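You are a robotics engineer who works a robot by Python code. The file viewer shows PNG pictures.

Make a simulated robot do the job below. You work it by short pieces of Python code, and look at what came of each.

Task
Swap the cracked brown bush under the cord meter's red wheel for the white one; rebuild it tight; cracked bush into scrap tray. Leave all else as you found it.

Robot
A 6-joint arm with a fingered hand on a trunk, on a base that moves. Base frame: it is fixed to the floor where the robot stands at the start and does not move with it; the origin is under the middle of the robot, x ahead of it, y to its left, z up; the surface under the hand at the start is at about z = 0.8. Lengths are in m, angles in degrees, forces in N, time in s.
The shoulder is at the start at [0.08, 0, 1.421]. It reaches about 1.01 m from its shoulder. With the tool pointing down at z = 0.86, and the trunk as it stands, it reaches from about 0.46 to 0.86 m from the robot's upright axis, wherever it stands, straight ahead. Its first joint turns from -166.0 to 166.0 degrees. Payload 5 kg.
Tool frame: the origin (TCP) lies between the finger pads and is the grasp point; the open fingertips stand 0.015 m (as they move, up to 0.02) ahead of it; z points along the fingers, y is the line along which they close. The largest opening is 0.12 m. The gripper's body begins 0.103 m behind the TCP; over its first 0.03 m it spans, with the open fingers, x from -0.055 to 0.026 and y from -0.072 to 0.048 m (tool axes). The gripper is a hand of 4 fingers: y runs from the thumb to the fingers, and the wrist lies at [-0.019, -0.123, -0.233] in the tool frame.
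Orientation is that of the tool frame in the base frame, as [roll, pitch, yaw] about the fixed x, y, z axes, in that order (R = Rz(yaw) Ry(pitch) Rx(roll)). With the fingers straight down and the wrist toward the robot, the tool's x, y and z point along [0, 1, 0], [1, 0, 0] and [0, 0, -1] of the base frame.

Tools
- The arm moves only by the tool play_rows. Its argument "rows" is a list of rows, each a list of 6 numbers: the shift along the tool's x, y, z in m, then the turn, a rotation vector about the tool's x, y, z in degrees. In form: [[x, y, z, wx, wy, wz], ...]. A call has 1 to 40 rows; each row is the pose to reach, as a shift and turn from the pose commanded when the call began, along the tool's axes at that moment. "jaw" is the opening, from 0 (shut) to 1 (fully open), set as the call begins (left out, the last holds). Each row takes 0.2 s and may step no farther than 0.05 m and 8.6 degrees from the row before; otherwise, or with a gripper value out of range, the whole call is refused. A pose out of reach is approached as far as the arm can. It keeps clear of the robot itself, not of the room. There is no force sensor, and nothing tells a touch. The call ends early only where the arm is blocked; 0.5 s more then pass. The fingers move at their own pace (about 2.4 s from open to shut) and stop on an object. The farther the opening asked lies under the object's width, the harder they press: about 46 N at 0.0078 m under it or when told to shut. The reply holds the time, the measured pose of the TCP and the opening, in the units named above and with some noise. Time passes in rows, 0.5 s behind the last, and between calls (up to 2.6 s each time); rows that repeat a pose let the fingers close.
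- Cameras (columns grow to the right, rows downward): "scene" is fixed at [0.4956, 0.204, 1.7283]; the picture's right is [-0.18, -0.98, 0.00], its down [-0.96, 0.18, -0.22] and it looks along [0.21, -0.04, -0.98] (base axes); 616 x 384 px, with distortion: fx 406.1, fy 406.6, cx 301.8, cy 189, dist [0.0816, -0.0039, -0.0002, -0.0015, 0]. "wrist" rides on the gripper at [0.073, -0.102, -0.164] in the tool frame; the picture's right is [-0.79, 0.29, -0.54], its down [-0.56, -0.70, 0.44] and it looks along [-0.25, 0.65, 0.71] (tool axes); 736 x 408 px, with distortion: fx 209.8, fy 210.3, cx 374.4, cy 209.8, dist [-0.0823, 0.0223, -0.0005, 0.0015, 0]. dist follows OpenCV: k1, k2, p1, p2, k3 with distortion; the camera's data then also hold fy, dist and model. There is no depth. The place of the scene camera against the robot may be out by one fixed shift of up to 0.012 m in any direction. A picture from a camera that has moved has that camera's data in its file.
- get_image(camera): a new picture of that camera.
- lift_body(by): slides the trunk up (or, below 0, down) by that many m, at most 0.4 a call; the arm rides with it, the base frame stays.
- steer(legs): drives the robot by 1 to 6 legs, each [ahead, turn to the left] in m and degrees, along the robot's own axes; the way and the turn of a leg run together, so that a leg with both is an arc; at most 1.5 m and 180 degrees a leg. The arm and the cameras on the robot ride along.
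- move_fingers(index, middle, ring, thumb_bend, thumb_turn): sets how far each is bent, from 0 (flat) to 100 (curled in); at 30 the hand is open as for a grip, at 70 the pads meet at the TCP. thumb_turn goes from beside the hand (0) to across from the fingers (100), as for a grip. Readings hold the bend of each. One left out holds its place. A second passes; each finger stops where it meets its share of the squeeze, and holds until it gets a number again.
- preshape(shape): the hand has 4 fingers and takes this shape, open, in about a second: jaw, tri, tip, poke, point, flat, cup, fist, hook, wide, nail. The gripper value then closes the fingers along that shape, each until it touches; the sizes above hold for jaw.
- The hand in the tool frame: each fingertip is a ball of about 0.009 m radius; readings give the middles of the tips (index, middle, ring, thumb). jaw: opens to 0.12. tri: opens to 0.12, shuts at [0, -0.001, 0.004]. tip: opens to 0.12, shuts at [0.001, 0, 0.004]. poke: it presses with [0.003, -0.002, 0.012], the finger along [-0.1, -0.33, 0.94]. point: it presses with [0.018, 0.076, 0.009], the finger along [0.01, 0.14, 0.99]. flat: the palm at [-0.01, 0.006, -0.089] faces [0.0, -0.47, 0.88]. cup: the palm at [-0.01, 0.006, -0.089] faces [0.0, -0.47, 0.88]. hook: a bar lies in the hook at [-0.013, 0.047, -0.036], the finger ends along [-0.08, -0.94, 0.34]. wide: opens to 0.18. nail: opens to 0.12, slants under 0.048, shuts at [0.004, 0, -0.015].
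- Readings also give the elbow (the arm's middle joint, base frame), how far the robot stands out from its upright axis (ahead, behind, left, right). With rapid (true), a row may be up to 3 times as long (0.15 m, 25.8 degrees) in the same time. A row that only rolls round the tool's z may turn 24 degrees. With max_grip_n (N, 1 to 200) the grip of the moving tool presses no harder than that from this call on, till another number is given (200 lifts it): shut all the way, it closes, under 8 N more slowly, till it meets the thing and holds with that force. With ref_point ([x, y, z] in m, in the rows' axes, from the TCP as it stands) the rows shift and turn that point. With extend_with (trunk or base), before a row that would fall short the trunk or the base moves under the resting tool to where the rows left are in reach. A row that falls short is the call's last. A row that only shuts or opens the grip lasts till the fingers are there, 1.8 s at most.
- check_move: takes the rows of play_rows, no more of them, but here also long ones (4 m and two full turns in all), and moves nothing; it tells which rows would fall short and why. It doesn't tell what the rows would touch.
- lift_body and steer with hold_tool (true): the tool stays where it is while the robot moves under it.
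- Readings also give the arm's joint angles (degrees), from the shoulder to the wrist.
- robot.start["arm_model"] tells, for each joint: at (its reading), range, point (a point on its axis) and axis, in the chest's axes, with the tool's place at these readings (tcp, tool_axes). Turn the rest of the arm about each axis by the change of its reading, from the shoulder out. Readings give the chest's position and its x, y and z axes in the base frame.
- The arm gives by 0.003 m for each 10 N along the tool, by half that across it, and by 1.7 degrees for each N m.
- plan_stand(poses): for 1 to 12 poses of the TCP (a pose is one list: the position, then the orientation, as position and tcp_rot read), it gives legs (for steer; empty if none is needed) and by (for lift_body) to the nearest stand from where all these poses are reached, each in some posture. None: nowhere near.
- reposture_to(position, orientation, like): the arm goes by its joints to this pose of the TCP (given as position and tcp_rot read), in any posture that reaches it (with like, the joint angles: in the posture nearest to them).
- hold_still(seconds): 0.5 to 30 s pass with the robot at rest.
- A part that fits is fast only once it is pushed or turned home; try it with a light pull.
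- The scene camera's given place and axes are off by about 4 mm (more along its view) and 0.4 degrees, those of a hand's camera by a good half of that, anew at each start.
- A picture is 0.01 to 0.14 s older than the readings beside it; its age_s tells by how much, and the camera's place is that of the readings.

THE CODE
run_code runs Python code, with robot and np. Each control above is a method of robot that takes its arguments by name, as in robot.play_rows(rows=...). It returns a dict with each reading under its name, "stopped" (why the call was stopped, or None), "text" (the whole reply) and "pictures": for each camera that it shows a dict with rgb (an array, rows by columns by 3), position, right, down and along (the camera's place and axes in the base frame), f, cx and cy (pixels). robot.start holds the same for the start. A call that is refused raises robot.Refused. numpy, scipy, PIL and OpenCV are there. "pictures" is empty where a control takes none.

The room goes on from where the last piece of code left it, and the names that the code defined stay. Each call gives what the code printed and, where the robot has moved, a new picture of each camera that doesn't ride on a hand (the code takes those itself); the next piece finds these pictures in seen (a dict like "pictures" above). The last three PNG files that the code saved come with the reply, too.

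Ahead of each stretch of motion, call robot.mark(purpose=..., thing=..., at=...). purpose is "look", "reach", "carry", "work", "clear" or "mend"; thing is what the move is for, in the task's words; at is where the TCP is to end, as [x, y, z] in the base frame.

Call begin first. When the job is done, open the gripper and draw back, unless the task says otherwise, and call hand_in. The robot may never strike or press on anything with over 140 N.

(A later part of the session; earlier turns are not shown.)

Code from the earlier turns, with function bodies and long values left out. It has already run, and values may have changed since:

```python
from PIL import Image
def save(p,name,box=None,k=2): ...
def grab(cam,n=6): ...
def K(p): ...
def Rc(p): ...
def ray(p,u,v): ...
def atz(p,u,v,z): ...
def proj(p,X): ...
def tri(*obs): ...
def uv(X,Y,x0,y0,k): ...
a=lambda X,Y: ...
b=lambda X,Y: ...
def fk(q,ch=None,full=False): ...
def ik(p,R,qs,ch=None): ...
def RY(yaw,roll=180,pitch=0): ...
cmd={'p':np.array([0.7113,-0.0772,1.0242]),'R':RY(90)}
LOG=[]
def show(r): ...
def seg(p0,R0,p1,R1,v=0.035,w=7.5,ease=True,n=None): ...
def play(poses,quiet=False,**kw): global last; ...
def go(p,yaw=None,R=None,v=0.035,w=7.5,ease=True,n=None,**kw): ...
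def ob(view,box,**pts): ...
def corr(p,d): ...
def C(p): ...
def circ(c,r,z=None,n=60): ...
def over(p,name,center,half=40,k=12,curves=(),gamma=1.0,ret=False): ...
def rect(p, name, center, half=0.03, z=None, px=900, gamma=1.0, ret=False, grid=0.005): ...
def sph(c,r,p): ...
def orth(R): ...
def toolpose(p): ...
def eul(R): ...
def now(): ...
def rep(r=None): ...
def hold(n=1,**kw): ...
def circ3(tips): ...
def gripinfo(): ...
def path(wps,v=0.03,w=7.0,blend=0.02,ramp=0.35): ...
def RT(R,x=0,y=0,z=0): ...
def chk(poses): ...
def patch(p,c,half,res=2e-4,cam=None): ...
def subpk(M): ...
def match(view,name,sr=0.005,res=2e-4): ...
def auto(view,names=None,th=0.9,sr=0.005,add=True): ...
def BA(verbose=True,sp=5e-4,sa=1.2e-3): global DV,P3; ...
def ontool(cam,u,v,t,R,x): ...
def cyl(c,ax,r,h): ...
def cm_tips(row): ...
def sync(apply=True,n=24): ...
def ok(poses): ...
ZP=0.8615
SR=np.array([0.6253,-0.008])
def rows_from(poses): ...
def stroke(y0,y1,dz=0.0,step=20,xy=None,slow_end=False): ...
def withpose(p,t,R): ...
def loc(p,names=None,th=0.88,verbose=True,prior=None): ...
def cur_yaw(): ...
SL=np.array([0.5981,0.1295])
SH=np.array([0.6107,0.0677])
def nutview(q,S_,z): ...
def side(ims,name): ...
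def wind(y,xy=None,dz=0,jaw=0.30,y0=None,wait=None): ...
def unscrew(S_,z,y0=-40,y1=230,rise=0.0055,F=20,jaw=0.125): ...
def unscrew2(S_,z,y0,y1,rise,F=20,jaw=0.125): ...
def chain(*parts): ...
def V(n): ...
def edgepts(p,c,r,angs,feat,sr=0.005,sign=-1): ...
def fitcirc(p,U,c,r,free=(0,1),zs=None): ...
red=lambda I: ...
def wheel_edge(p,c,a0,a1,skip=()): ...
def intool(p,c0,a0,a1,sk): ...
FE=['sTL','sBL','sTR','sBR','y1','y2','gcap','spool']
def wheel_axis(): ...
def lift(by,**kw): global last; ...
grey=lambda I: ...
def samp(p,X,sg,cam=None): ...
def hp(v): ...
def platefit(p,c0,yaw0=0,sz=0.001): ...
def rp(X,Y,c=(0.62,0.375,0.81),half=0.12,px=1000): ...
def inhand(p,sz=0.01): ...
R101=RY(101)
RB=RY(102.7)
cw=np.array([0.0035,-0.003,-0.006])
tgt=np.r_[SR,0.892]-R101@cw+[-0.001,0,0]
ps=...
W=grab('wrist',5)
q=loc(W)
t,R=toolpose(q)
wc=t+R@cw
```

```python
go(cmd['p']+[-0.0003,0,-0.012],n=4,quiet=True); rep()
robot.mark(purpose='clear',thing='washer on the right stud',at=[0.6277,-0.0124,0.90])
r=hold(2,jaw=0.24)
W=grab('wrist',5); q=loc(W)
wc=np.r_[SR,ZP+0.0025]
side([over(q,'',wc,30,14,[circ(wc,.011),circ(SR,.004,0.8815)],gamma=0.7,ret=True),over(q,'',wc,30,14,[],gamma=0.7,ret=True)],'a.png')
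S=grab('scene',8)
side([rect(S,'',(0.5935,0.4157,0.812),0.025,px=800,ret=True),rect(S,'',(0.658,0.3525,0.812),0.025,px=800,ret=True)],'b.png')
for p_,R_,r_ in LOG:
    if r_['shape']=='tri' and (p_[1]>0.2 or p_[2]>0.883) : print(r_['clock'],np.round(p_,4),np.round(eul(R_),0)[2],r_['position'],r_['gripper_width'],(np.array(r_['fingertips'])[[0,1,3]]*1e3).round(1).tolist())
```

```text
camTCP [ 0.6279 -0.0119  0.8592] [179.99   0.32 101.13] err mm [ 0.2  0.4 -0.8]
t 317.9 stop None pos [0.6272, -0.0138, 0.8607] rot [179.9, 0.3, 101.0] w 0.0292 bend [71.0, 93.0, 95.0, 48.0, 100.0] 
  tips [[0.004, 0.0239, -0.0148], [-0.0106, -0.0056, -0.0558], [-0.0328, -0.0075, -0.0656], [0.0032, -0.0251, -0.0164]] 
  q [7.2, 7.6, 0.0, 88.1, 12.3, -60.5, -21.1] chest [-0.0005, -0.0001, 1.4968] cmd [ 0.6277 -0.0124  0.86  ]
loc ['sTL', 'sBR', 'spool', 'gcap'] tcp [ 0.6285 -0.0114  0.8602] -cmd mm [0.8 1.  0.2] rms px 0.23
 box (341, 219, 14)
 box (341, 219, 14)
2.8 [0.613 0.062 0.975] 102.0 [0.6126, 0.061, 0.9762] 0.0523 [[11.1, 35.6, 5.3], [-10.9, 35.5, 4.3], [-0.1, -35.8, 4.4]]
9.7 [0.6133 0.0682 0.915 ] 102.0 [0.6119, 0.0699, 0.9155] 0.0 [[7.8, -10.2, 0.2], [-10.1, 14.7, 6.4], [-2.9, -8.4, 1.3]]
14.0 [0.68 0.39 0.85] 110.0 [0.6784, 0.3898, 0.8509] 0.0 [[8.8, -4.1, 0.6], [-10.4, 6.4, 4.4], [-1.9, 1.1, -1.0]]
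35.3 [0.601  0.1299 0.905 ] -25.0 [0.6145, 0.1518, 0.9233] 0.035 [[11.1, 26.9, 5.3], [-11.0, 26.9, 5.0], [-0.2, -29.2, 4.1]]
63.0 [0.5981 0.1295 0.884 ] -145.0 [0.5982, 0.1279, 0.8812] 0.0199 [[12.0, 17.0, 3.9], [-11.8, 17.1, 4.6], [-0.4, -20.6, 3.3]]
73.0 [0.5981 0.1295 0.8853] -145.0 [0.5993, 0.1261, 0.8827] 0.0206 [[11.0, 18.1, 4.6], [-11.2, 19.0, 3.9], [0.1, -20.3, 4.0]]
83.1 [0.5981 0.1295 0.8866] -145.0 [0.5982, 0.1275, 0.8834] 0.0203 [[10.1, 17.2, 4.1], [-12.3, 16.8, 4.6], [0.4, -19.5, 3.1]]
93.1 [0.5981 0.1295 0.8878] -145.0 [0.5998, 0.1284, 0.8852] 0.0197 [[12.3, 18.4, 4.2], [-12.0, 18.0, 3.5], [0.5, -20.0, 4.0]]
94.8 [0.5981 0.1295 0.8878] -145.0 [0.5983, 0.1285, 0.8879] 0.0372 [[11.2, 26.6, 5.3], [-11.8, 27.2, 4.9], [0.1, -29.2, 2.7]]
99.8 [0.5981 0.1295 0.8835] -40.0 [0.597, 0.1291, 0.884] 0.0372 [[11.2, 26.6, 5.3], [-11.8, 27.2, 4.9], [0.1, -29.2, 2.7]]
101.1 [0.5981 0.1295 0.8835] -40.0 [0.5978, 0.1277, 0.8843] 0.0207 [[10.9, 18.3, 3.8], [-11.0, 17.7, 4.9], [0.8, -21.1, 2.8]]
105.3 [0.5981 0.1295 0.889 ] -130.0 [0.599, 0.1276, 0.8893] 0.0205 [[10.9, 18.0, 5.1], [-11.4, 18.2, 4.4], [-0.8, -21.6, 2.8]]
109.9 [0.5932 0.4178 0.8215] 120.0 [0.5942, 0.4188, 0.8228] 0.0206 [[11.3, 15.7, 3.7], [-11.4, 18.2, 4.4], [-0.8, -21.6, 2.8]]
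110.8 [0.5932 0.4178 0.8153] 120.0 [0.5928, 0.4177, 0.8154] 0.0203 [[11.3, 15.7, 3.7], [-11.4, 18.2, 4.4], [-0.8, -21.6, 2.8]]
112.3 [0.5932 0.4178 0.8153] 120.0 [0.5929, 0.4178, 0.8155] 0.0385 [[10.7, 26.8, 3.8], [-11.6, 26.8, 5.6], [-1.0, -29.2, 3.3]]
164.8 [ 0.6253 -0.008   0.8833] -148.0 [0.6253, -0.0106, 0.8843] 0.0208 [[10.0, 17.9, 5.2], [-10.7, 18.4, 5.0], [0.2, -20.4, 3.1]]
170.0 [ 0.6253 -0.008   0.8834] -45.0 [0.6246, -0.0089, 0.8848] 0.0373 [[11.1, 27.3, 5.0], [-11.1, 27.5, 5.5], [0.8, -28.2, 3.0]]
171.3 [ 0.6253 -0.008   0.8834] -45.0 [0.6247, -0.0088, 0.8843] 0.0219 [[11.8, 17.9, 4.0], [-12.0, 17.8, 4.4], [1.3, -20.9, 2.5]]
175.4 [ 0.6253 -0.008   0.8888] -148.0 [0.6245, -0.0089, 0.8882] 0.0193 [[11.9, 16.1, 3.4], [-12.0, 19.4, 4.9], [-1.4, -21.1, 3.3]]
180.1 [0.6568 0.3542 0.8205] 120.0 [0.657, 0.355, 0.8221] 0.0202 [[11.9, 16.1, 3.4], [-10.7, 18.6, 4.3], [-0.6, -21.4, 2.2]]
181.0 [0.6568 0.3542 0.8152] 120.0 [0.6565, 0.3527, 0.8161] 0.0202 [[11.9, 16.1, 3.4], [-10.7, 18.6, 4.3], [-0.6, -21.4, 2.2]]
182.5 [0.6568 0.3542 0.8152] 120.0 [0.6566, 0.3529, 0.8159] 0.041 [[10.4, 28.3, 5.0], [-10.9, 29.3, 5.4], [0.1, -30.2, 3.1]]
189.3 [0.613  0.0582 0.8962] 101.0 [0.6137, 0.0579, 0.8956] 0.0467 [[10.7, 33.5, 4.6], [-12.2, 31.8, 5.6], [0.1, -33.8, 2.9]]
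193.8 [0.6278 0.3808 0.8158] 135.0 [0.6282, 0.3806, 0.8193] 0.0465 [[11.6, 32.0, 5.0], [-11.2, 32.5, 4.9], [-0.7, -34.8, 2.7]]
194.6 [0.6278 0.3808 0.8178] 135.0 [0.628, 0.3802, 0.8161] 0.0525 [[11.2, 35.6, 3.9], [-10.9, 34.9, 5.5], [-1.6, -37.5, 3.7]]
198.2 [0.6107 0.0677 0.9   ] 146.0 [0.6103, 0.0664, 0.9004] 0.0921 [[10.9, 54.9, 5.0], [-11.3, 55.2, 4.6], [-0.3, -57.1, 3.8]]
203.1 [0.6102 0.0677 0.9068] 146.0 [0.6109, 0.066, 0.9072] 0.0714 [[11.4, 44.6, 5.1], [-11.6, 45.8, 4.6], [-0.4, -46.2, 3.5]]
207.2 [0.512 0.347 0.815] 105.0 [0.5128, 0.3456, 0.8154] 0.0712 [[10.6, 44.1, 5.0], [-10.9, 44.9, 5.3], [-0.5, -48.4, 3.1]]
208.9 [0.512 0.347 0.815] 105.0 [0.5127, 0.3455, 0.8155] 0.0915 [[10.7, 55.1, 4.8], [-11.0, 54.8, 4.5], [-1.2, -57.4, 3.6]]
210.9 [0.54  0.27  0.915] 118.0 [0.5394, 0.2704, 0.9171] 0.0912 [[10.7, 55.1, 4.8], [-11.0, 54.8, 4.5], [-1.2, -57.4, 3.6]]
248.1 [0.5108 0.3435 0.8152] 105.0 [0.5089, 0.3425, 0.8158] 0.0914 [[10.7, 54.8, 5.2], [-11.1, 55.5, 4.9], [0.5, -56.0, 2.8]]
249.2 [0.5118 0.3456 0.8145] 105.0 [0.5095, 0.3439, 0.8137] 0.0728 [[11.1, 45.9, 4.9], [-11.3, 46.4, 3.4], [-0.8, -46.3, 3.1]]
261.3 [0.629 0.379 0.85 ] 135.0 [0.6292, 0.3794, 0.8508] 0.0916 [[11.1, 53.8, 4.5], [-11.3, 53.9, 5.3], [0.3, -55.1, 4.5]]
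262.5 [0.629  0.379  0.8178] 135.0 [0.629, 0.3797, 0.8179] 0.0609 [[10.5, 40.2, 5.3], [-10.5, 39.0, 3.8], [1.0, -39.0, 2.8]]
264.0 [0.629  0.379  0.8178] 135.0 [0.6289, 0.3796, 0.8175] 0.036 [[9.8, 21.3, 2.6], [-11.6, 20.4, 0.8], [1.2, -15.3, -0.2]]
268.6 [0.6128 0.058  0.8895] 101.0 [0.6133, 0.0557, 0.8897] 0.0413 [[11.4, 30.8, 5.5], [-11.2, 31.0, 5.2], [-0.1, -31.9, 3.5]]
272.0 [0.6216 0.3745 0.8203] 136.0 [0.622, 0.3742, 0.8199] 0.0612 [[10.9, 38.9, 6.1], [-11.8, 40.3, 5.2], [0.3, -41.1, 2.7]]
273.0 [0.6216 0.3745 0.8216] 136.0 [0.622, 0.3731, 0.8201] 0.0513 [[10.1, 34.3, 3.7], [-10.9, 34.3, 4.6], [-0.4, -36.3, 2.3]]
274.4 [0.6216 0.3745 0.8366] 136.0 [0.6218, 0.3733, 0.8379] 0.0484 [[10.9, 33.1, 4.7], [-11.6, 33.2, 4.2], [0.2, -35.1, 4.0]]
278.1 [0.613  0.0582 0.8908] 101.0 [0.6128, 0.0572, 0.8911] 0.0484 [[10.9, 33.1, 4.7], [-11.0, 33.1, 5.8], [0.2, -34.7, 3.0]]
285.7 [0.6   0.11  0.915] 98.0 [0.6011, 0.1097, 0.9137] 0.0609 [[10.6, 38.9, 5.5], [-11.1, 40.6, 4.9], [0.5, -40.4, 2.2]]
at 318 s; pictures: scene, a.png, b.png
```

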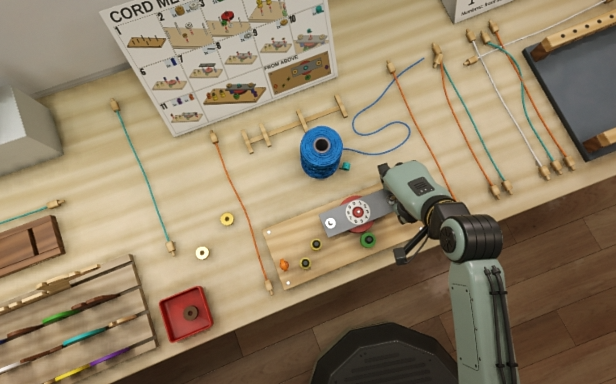

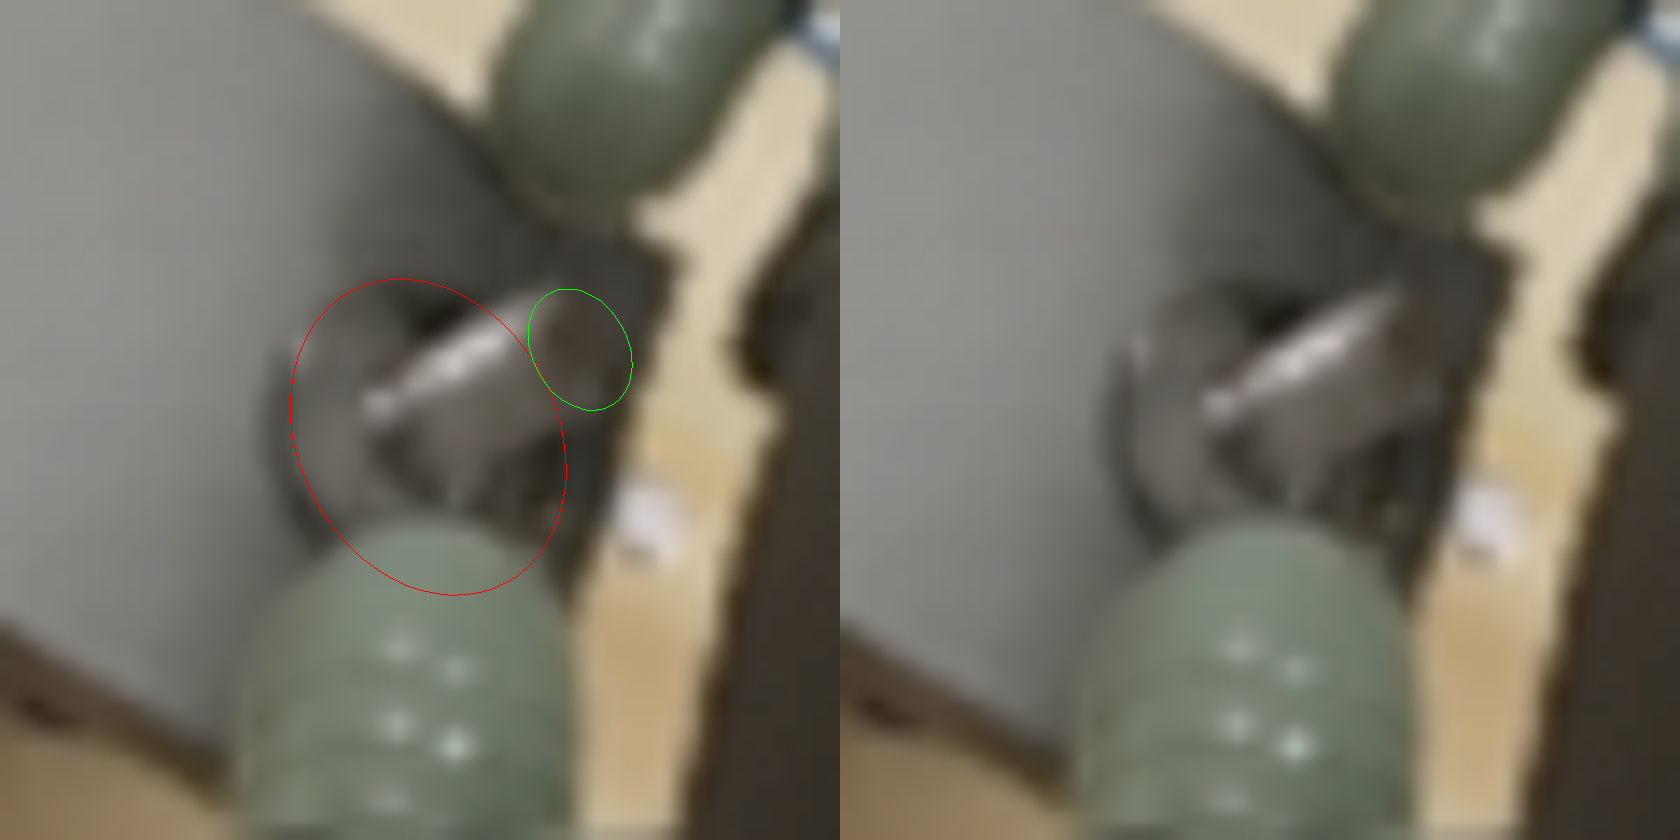

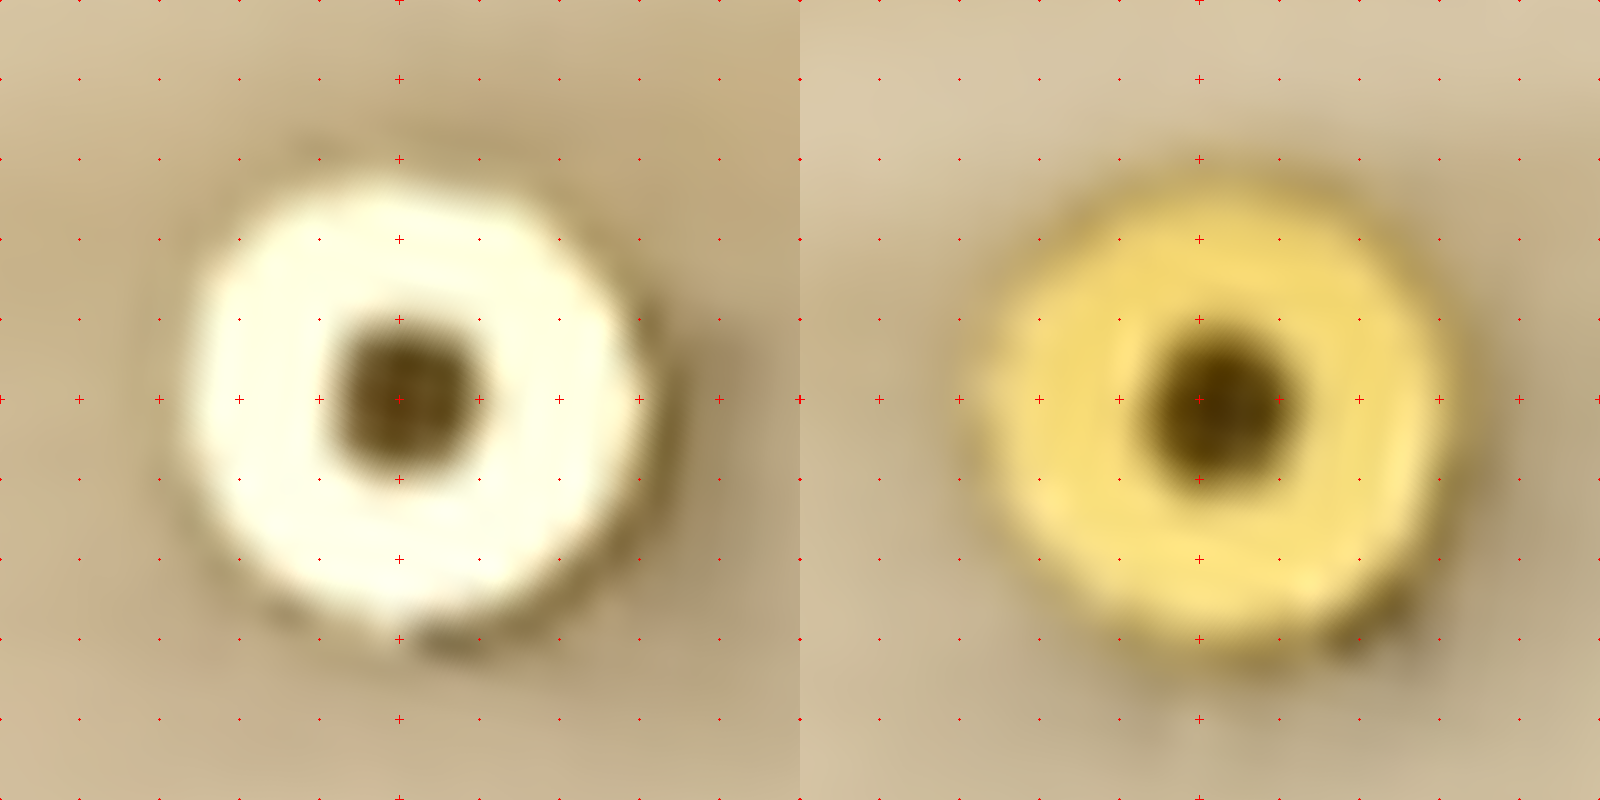

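```python
N1=np.array([0.5932,0.4149]); N2=np.array([0.657,0.3509])
ps=path([(cmd['p']+[0,0,0.035],R101),((0.615,0.01,0.915),RY(104))],v=0.03,blend=0.015); assert ok(ps); play(ps,quiet=True)
robot.mark(purpose='reach',thing='left nut',at=[float(N1[0]),float(N1[1]),0.8128])
last=robot.preshape(shape='tri'); show(last)
R165=RY(165)
ps=path([((0.595,0.13,0.92),RY(122)),((0.593,0.36,0.90),RY(160)),(np.r_[N1,0.865],R165),(np.r_[N1,0.832],R165)],v=0.035,w=8,blend=0.025)
assert ok(ps); play(ps,jaw=0.32,max_grip_n=20)
W=grab('wrist',5); q=W; t,R=toolpose(q); rep()
side([rect(q,'',np.r_[N1,0.812],0.03,px=800,ret=True),over(q,'',np.r_[N1,0.812],40,10,[circ(N1,.015,0.812),circ(N1,.015,0.804),circ(N1,.008,0.799)],gamma=0.8,ret=True)],'a.png')
```

```text
t 320.3 stop None pos [0.6156, 0.0097, 0.9149] rot [-180.0, 0.3, 104.1] w 0.1134 bend [31.0, 34.0, 95.0, 32.0, 100.0] 
  tips [[0.0111, 0.0678, 0.0044], [-0.0117, 0.063, 0.0041], [-0.0328, -0.0075, -0.0656], [0.0011, -0.0668, 0.0037]] 
  q [5.2, 6.3, 0.0, 98.7, 12.0, -70.0, -19.9] chest [-0.0006, -0.0001, 1.4968] cmd [0.615 0.01  0.915]
t 324.6 stop None pos [0.5926, 0.4129, 0.8337] rot [179.9, 0.0, 164.9] w 0.0378 bend [57.0, 57.0, 95.0, 58.0, 100.0] 
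  tips [[0.0115, 0.0281, 0.0051], [-0.0121, 0.0284, 0.0049], [-0.0328, -0.0075, -0.0656], [-0.0002, -0.0291, 0.0043]] 
  q [-30.1, 33.0, 0.0, 44.4, 31.7, -53.8, -58.5] chest [-0.0006, 0.0001, 1.4968] cmd [0.5932 0.4149 0.832 ]
  camTCP [0.594  0.4142 0.8315] [-179.89    0.24  164.99] err mm [ 0.8 -0.7 -0.5]
 box (322, 215, 10)
at 325 s; pictures: scene, a.png
```

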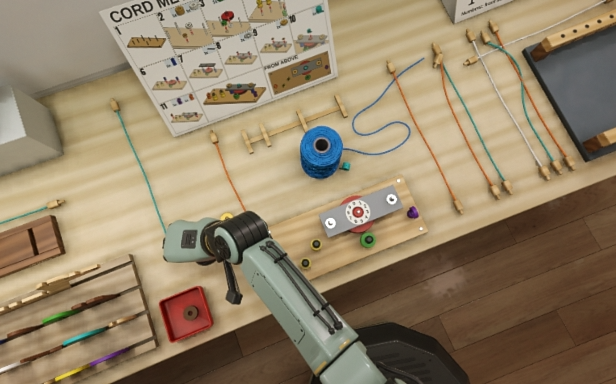

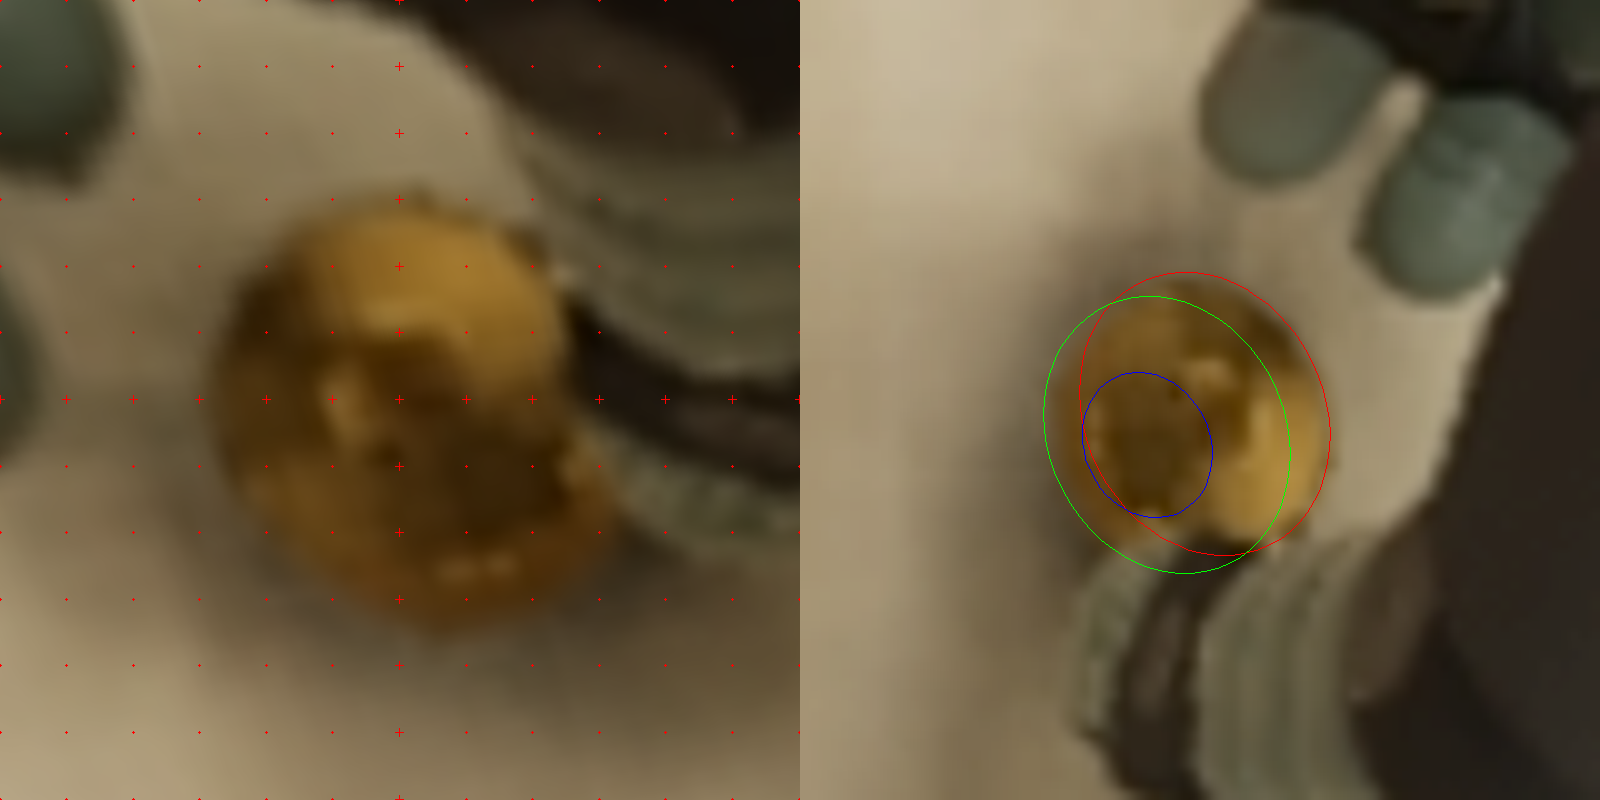

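```python
go([0.5929,0.4154,0.8128],n=4); rep()
r=hold(1,jaw=0.125,max_grip_n=12); t,R,c_=gripinfo()
W=grab('wrist',5); q=W; t,R=toolpose(q); c=t+R@np.array([0,0,0.001])
side([over(q,'',c,40,10,[circ(c,.0145),circ(c,.005)],gamma=0.7,ret=True),over(q,'',c,40,10,[],gamma=0.7,ret=True)],'a.png')
```

```text
t 325.7 stop None pos [0.5929, 0.4155, 0.8153] rot [-180.0, 0.1, 164.9] w 0.0387 bend [57.0, 57.0, 95.0, 57.0, 100.0] 
  tips [[0.0115, 0.0281, 0.0051], [-0.0121, 0.0284, 0.0049], [-0.0328, -0.0075, -0.0656], [-0.0003, -0.0295, 0.0037]] 
  q [-30.2, 35.5, 0.0, 36.7, 33.7, -49.3, -61.8] chest [-0.0004, -0.0001, 1.4968] cmd [0.5929 0.4154 0.8128]
  camTCP [0.595  0.4159 0.8134] [-179.81    0.17  164.85] err mm [2.1 0.5 0.6]
t 327.2 stop None pos [0.5932, 0.4153, 0.8151] rot [-180.0, 0.1, 164.9] w 0.0225 bend [64.0, 63.0, 99.0, 63.0, 100.0] 
  tips [[0.0108, 0.0174, 0.0043], [-0.011, 0.0195, 0.0043], [-0.033, -0.0078, -0.0722], [-0.0001, -0.021, 0.0026]] 
  q [-30.2, 35.5, 0.0, 36.8, 33.6, -49.4, -61.8] chest [-0.0001, 0.0, 1.4967] cmd [0.5929 0.4154 0.8128]
  camTCP [0.5954 0.4157 0.8132] [-179.76    0.21  164.87] err mm [2.5 0.3 0.4]
  centre tool [-0.0019  0.0002  0.0037] r 0.0123 base [0.5973 0.4154 0.8095]
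 box (332, 211, 10)
 box (332, 211, 10)
at 327 s; pictures: scene, a.png
```

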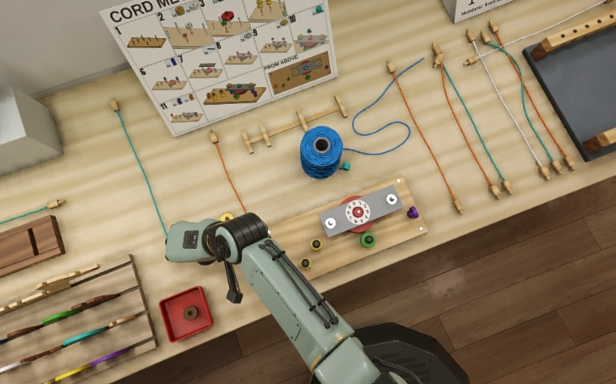

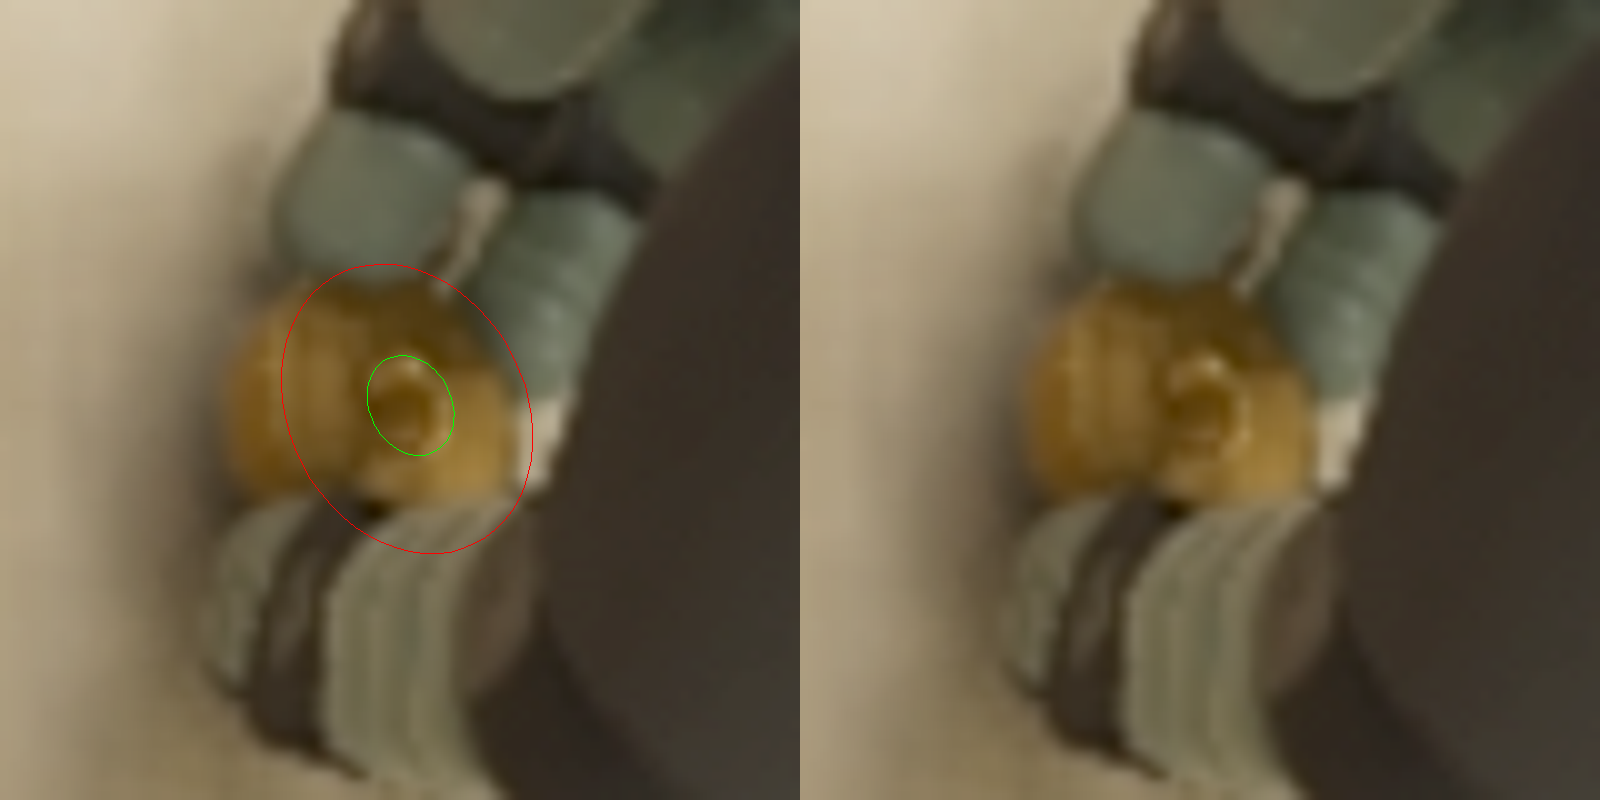

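```python
robot.mark(purpose='carry',thing='left nut onto its stud',at=[float(SL[0]),float(SL[1]),0.887])
R228=RY(228)
ps=path([(cmd['p']+[0,0,0.04],R165),((0.595,0.36,0.915),RY(172)),((0.598,0.17,0.925),RY(220)),(np.r_[SL,0.918],R228),(np.r_[SL,0.903],R228)],v=0.03,w=8,blend=0.015)
assert ok(ps); play(ps,max_grip_n=15); t,R,c_=gripinfo()
W=grab('wrist',5); q=loc(W,names=FE,th=0.85); t,R=toolpose(q); c=t+R@np.array([0,0,0.002])
side([over(q,'',c,40,10,[circ(c,.0143),circ(c,.005),circ(SL,.011,0.864),circ(SL,.004,0.864),circ(SL,.004,0.8815)],gamma=0.7,ret=True),over(q,'',c,40,10,[],gamma=0.7,ret=True)],'a.png')
Image.fromarray(W['rgb']).resize((1472,816),Image.BICUBIC).save('W.png')
```

```text
t 330.6 stop None pos [0.5969, 0.1283, 0.9037] rot [179.6, 0.0, -132.1] w 0.0212 bend [64.0, 63.0, 100.0, 63.0, 100.0] 
  tips [[0.0126, 0.0178, 0.0032], [-0.0128, 0.019, 0.0036], [-0.0333, -0.0047, -0.0774], [-0.0003, -0.0199, 0.003]] 
  q [-5.5, 40.2, 0.0, 43.5, 28.2, -108.6, -129.3] chest [0.0007, -0.0007, 1.4971] cmd [0.5981 0.1295 0.903 ]
  camTCP [0.5984 0.1309 0.9023] [ 179.62    0.13 -131.99] err mm [ 0.3  1.4 -0.7]
  centre tool [-0.0009  0.0014  0.0033] r 0.0123 base [0.5979 0.1325 0.8991]
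loc: no features
 box (332, 211, 10)
 box (332, 211, 10)
at 331 s; pictures: scene, a.png, W.png
```

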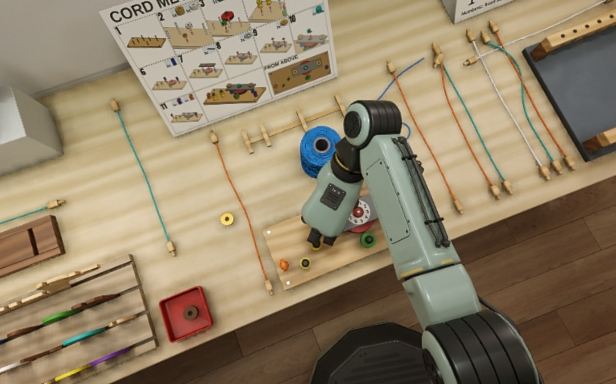

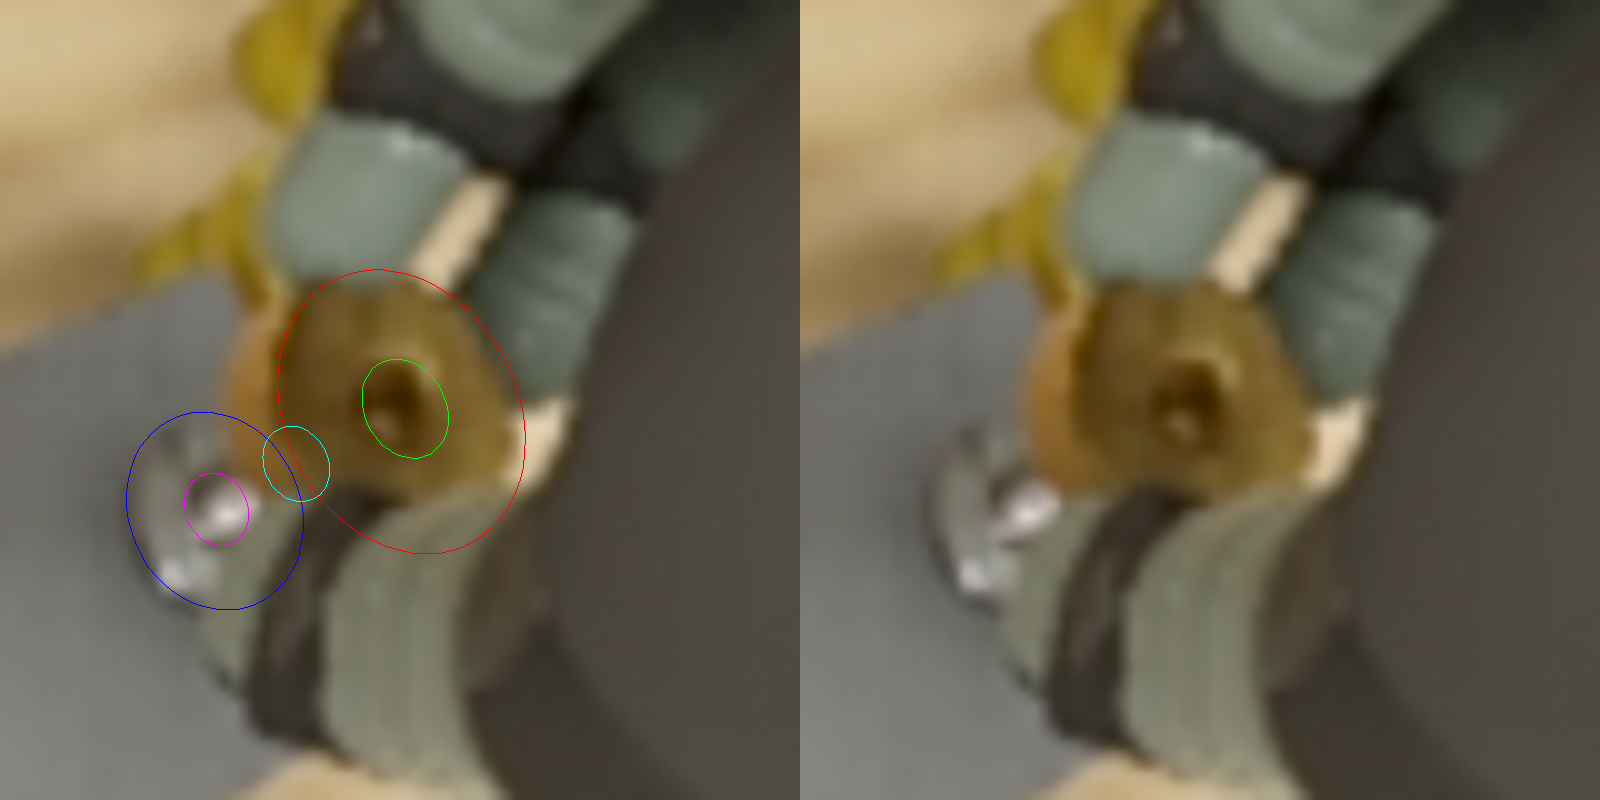

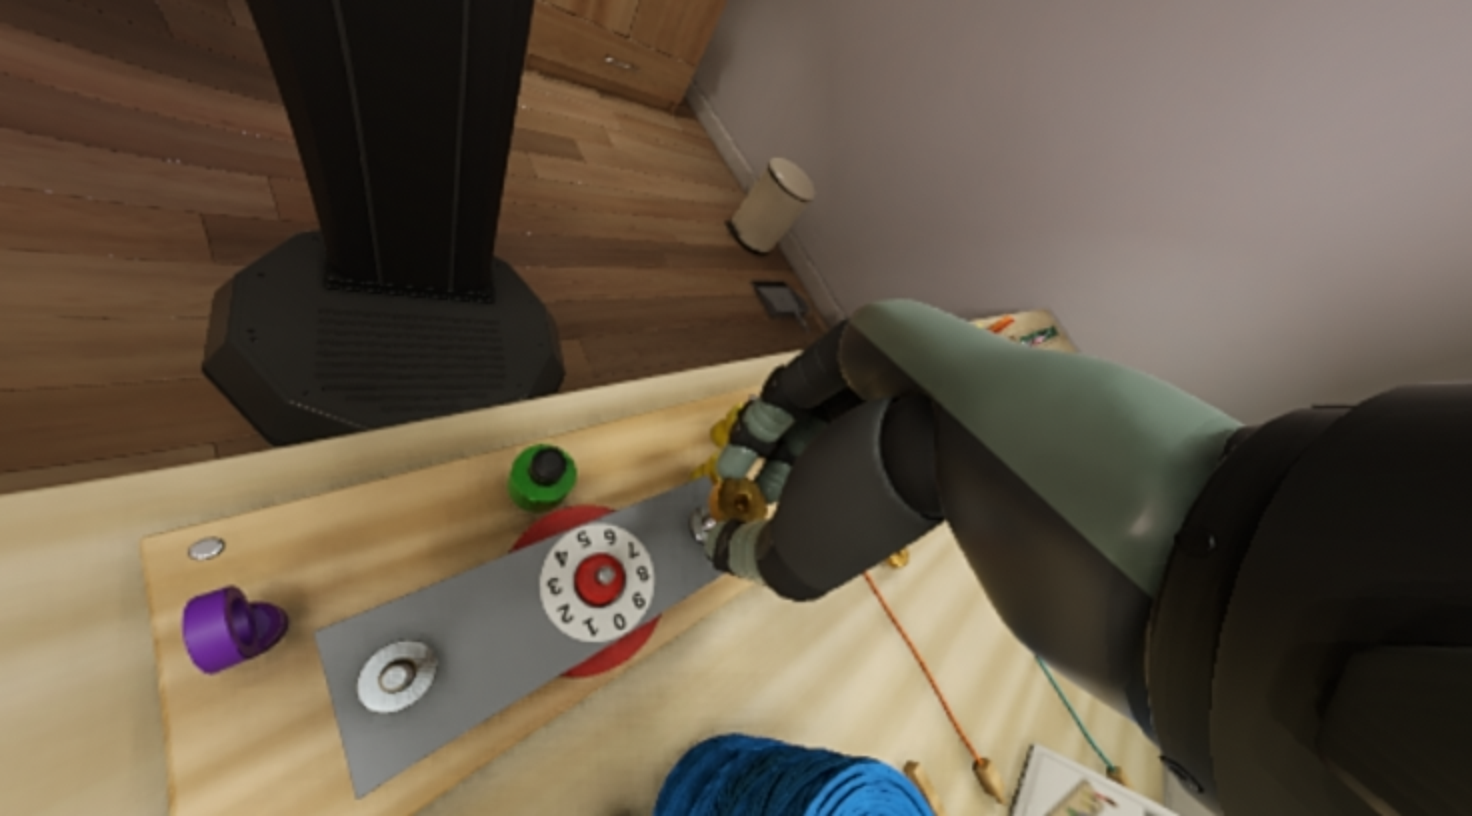

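```python
print(t,eul(R))
def dialfit(q):
    U=edgepts(q,np.r_[SH,ZP+0.0003],0.0225,np.arange(0,360,10),lambda a:a[...,2],sr=0.004,sign=-1)
    return fitcirc(q,U,np.r_[SH,ZP+0.0003],0.0225,free=(0,1,3))
print('dial',dialfit(q),'SH',SH)
print('dial scene',dialfit(S))
side([over(q,'',np.r_[SH,ZP],40,10,[circ(SH,.0225,ZP),circ(SH,.002,.8705)],ret=True),over(q,'',np.r_[SR,ZP],40,10,[circ(SR,.011,0.864),circ(SR,.004,.8815)],ret=True)],'a.png')
u,v=uv(395,403,332,211,10)
for zt in (0.001,0.002,0.003): 
    X=atz(C(q),u,v,t[2]-zt); print(X,R.T@(X-t))
```

```text
[0.5984 0.1309 0.9023] [ 179.6175    0.1293 -131.9897]
dial (array([0.6109, 0.0677, 0.8618, 0.0257]), 1.839733525412446) SH [0.6107 0.0677]
dial scene (array([0.6107, 0.0677, 0.8618, 0.0258]), 2.0248573936055836)
 box (259, 248, 10)
 box (158, 297, 10)
[0.5978 0.1291 0.9013] [ 0.0017 -0.0008  0.001 ]
[0.5976 0.1299 0.9003] [ 0.0013 -0.0002  0.002 ]
[0.5974 0.1306 0.8993] [0.0008 0.0005 0.003 ]
at 331 s; pictures: a.png
```

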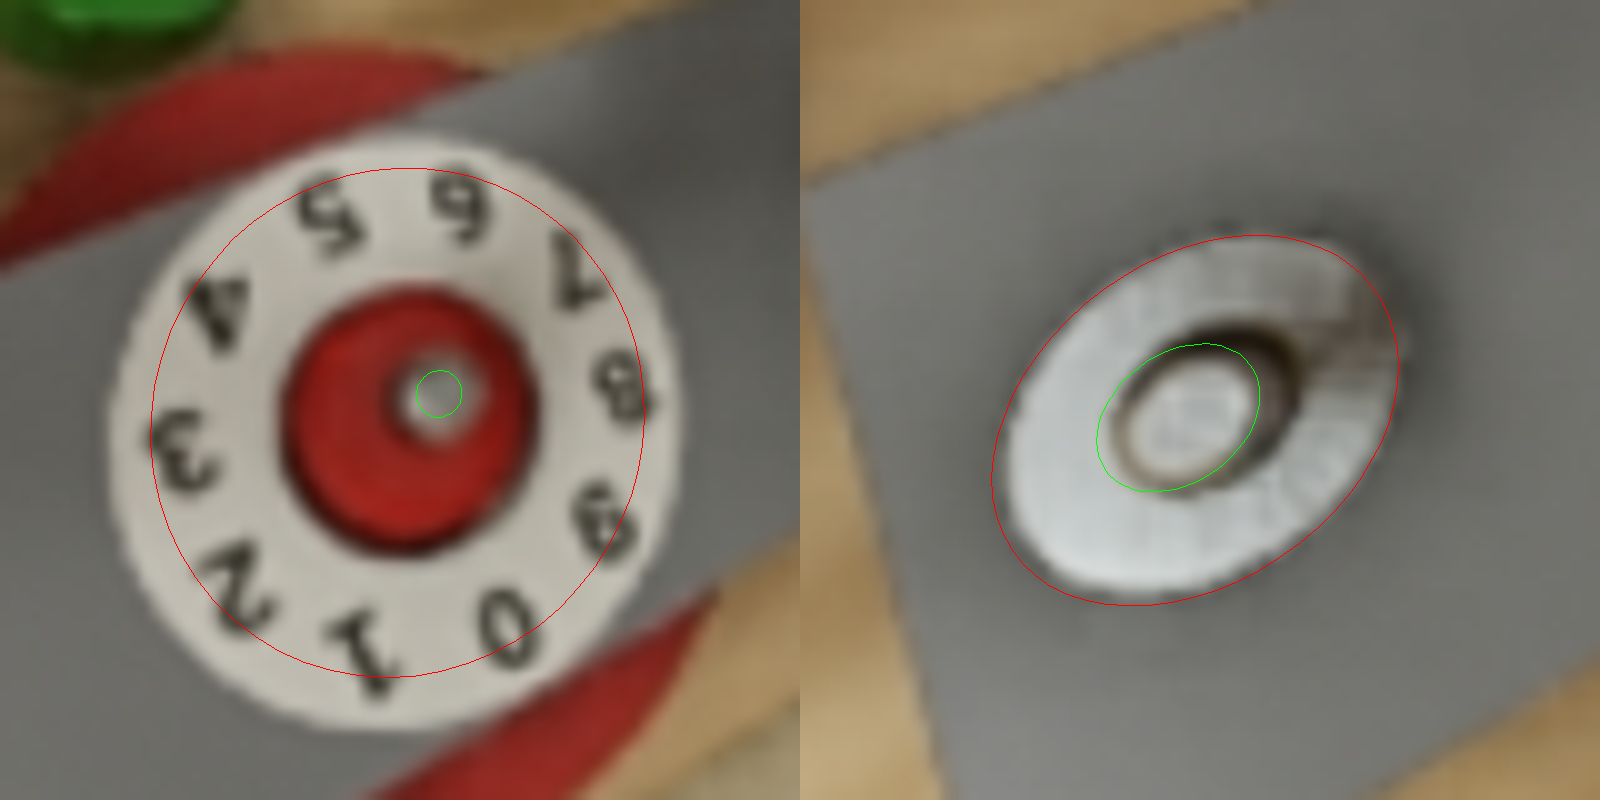

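```python
go(cmd['p']+[0.0005,-0.0007,-0.0115],n=5); t,R,c_=gripinfo()
W=grab('wrist',5); q=W; t,R=toolpose(q); c=t+R@np.array([0,0,0.002])
side([over(q,'',c,40,10,[circ(c,.0143),circ(c,.005),circ(SL,.011,0.864),circ(SL,.004,0.864),circ(SL,.004,0.8815)],gamma=0.7,ret=True),over(q,'',c,40,10,[],gamma=0.7,ret=True)],'a.png')
```

```text
t 331.9 stop None pos [0.5992, 0.1284, 0.8926] rot [179.8, 0.1, -132.1] w 0.0212 bend [64.0, 64.0, 100.0, 63.0, 100.0] 
  tips [[0.0126, 0.0178, 0.0032], [-0.0128, 0.019, 0.0036], [-0.0333, -0.0047, -0.0774], [-0.0003, -0.0199, 0.003]] 
  q [-5.5, 41.2, 0.0, 39.7, 27.7, -106.0, -130.7] chest [0.0003, -0.0008, 1.4971] cmd [0.5986 0.1288 0.8915]
  camTCP [0.6014 0.1287 0.8913] [ 179.94    0.12 -132.11] err mm [ 2.8 -0.1 -0.2]
  centre tool [-0.0009  0.0014  0.0033] r 0.0123 base [0.601  0.1303 0.888 ]
 box (332, 211, 10)
 box (332, 211, 10)
at 332 s; pictures: scene, a.png
```

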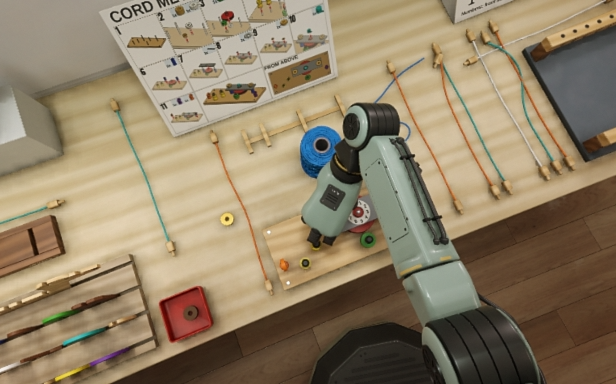

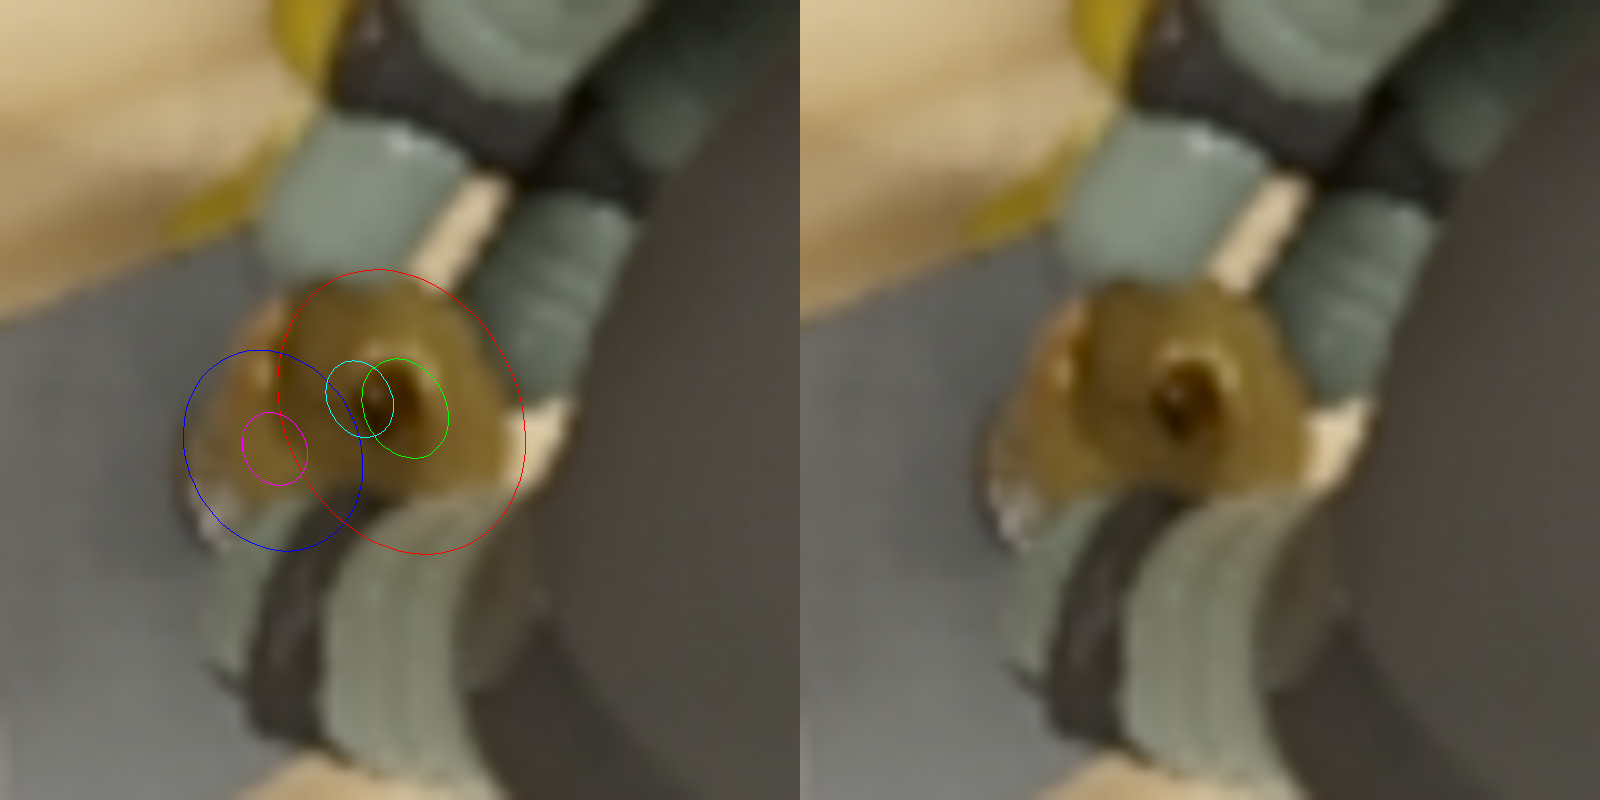

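```python
go([0.598,0.1293,0.8853],n=3); t,R,c_=gripinfo()
W=grab('wrist',5); q=W; t,R=toolpose(q); c=t+R@np.array([0,0,0.002]); print(dialfit(q)[0])
side([over(q,'',c,40,10,[circ(c,.0143),circ(c,.005),circ(SL,.011,0.864),circ(SL,.004,0.864),circ(SL,.004,0.8815)],gamma=0.7,ret=True),over(q,'',c,40,10,[],gamma=0.7,ret=True)],'a.png')
```

```text
t 332.6 stop None pos [0.5988, 0.128, 0.8884] rot [179.8, 0.1, -132.1] w 0.0209 bend [64.0, 64.0, 100.0, 63.0, 100.0] 
  tips [[0.0126, 0.0178, 0.0032], [-0.0122, 0.0176, 0.0036], [-0.0333, -0.0047, -0.0774], [-0.0003, -0.0204, 0.0025]] 
  q [-5.5, 41.6, 0.0, 38.2, 27.6, -105.0, -131.2] chest [-0.0005, -0.0002, 1.4974] cmd [0.598  0.1293 0.8853]
  camTCP [0.5988 0.1293 0.8855] [ 179.8     0.21 -132.02] err mm [0.8 0.  0.2]
  centre tool [0.0003 0.0007 0.0031] r 0.0121 base [0.598  0.1295 0.8824]
[0.6098 0.0687 0.8618 0.0237]
 box (332, 211, 10)
 box (332, 211, 10)
at 333 s; pictures: scene, a.png
```

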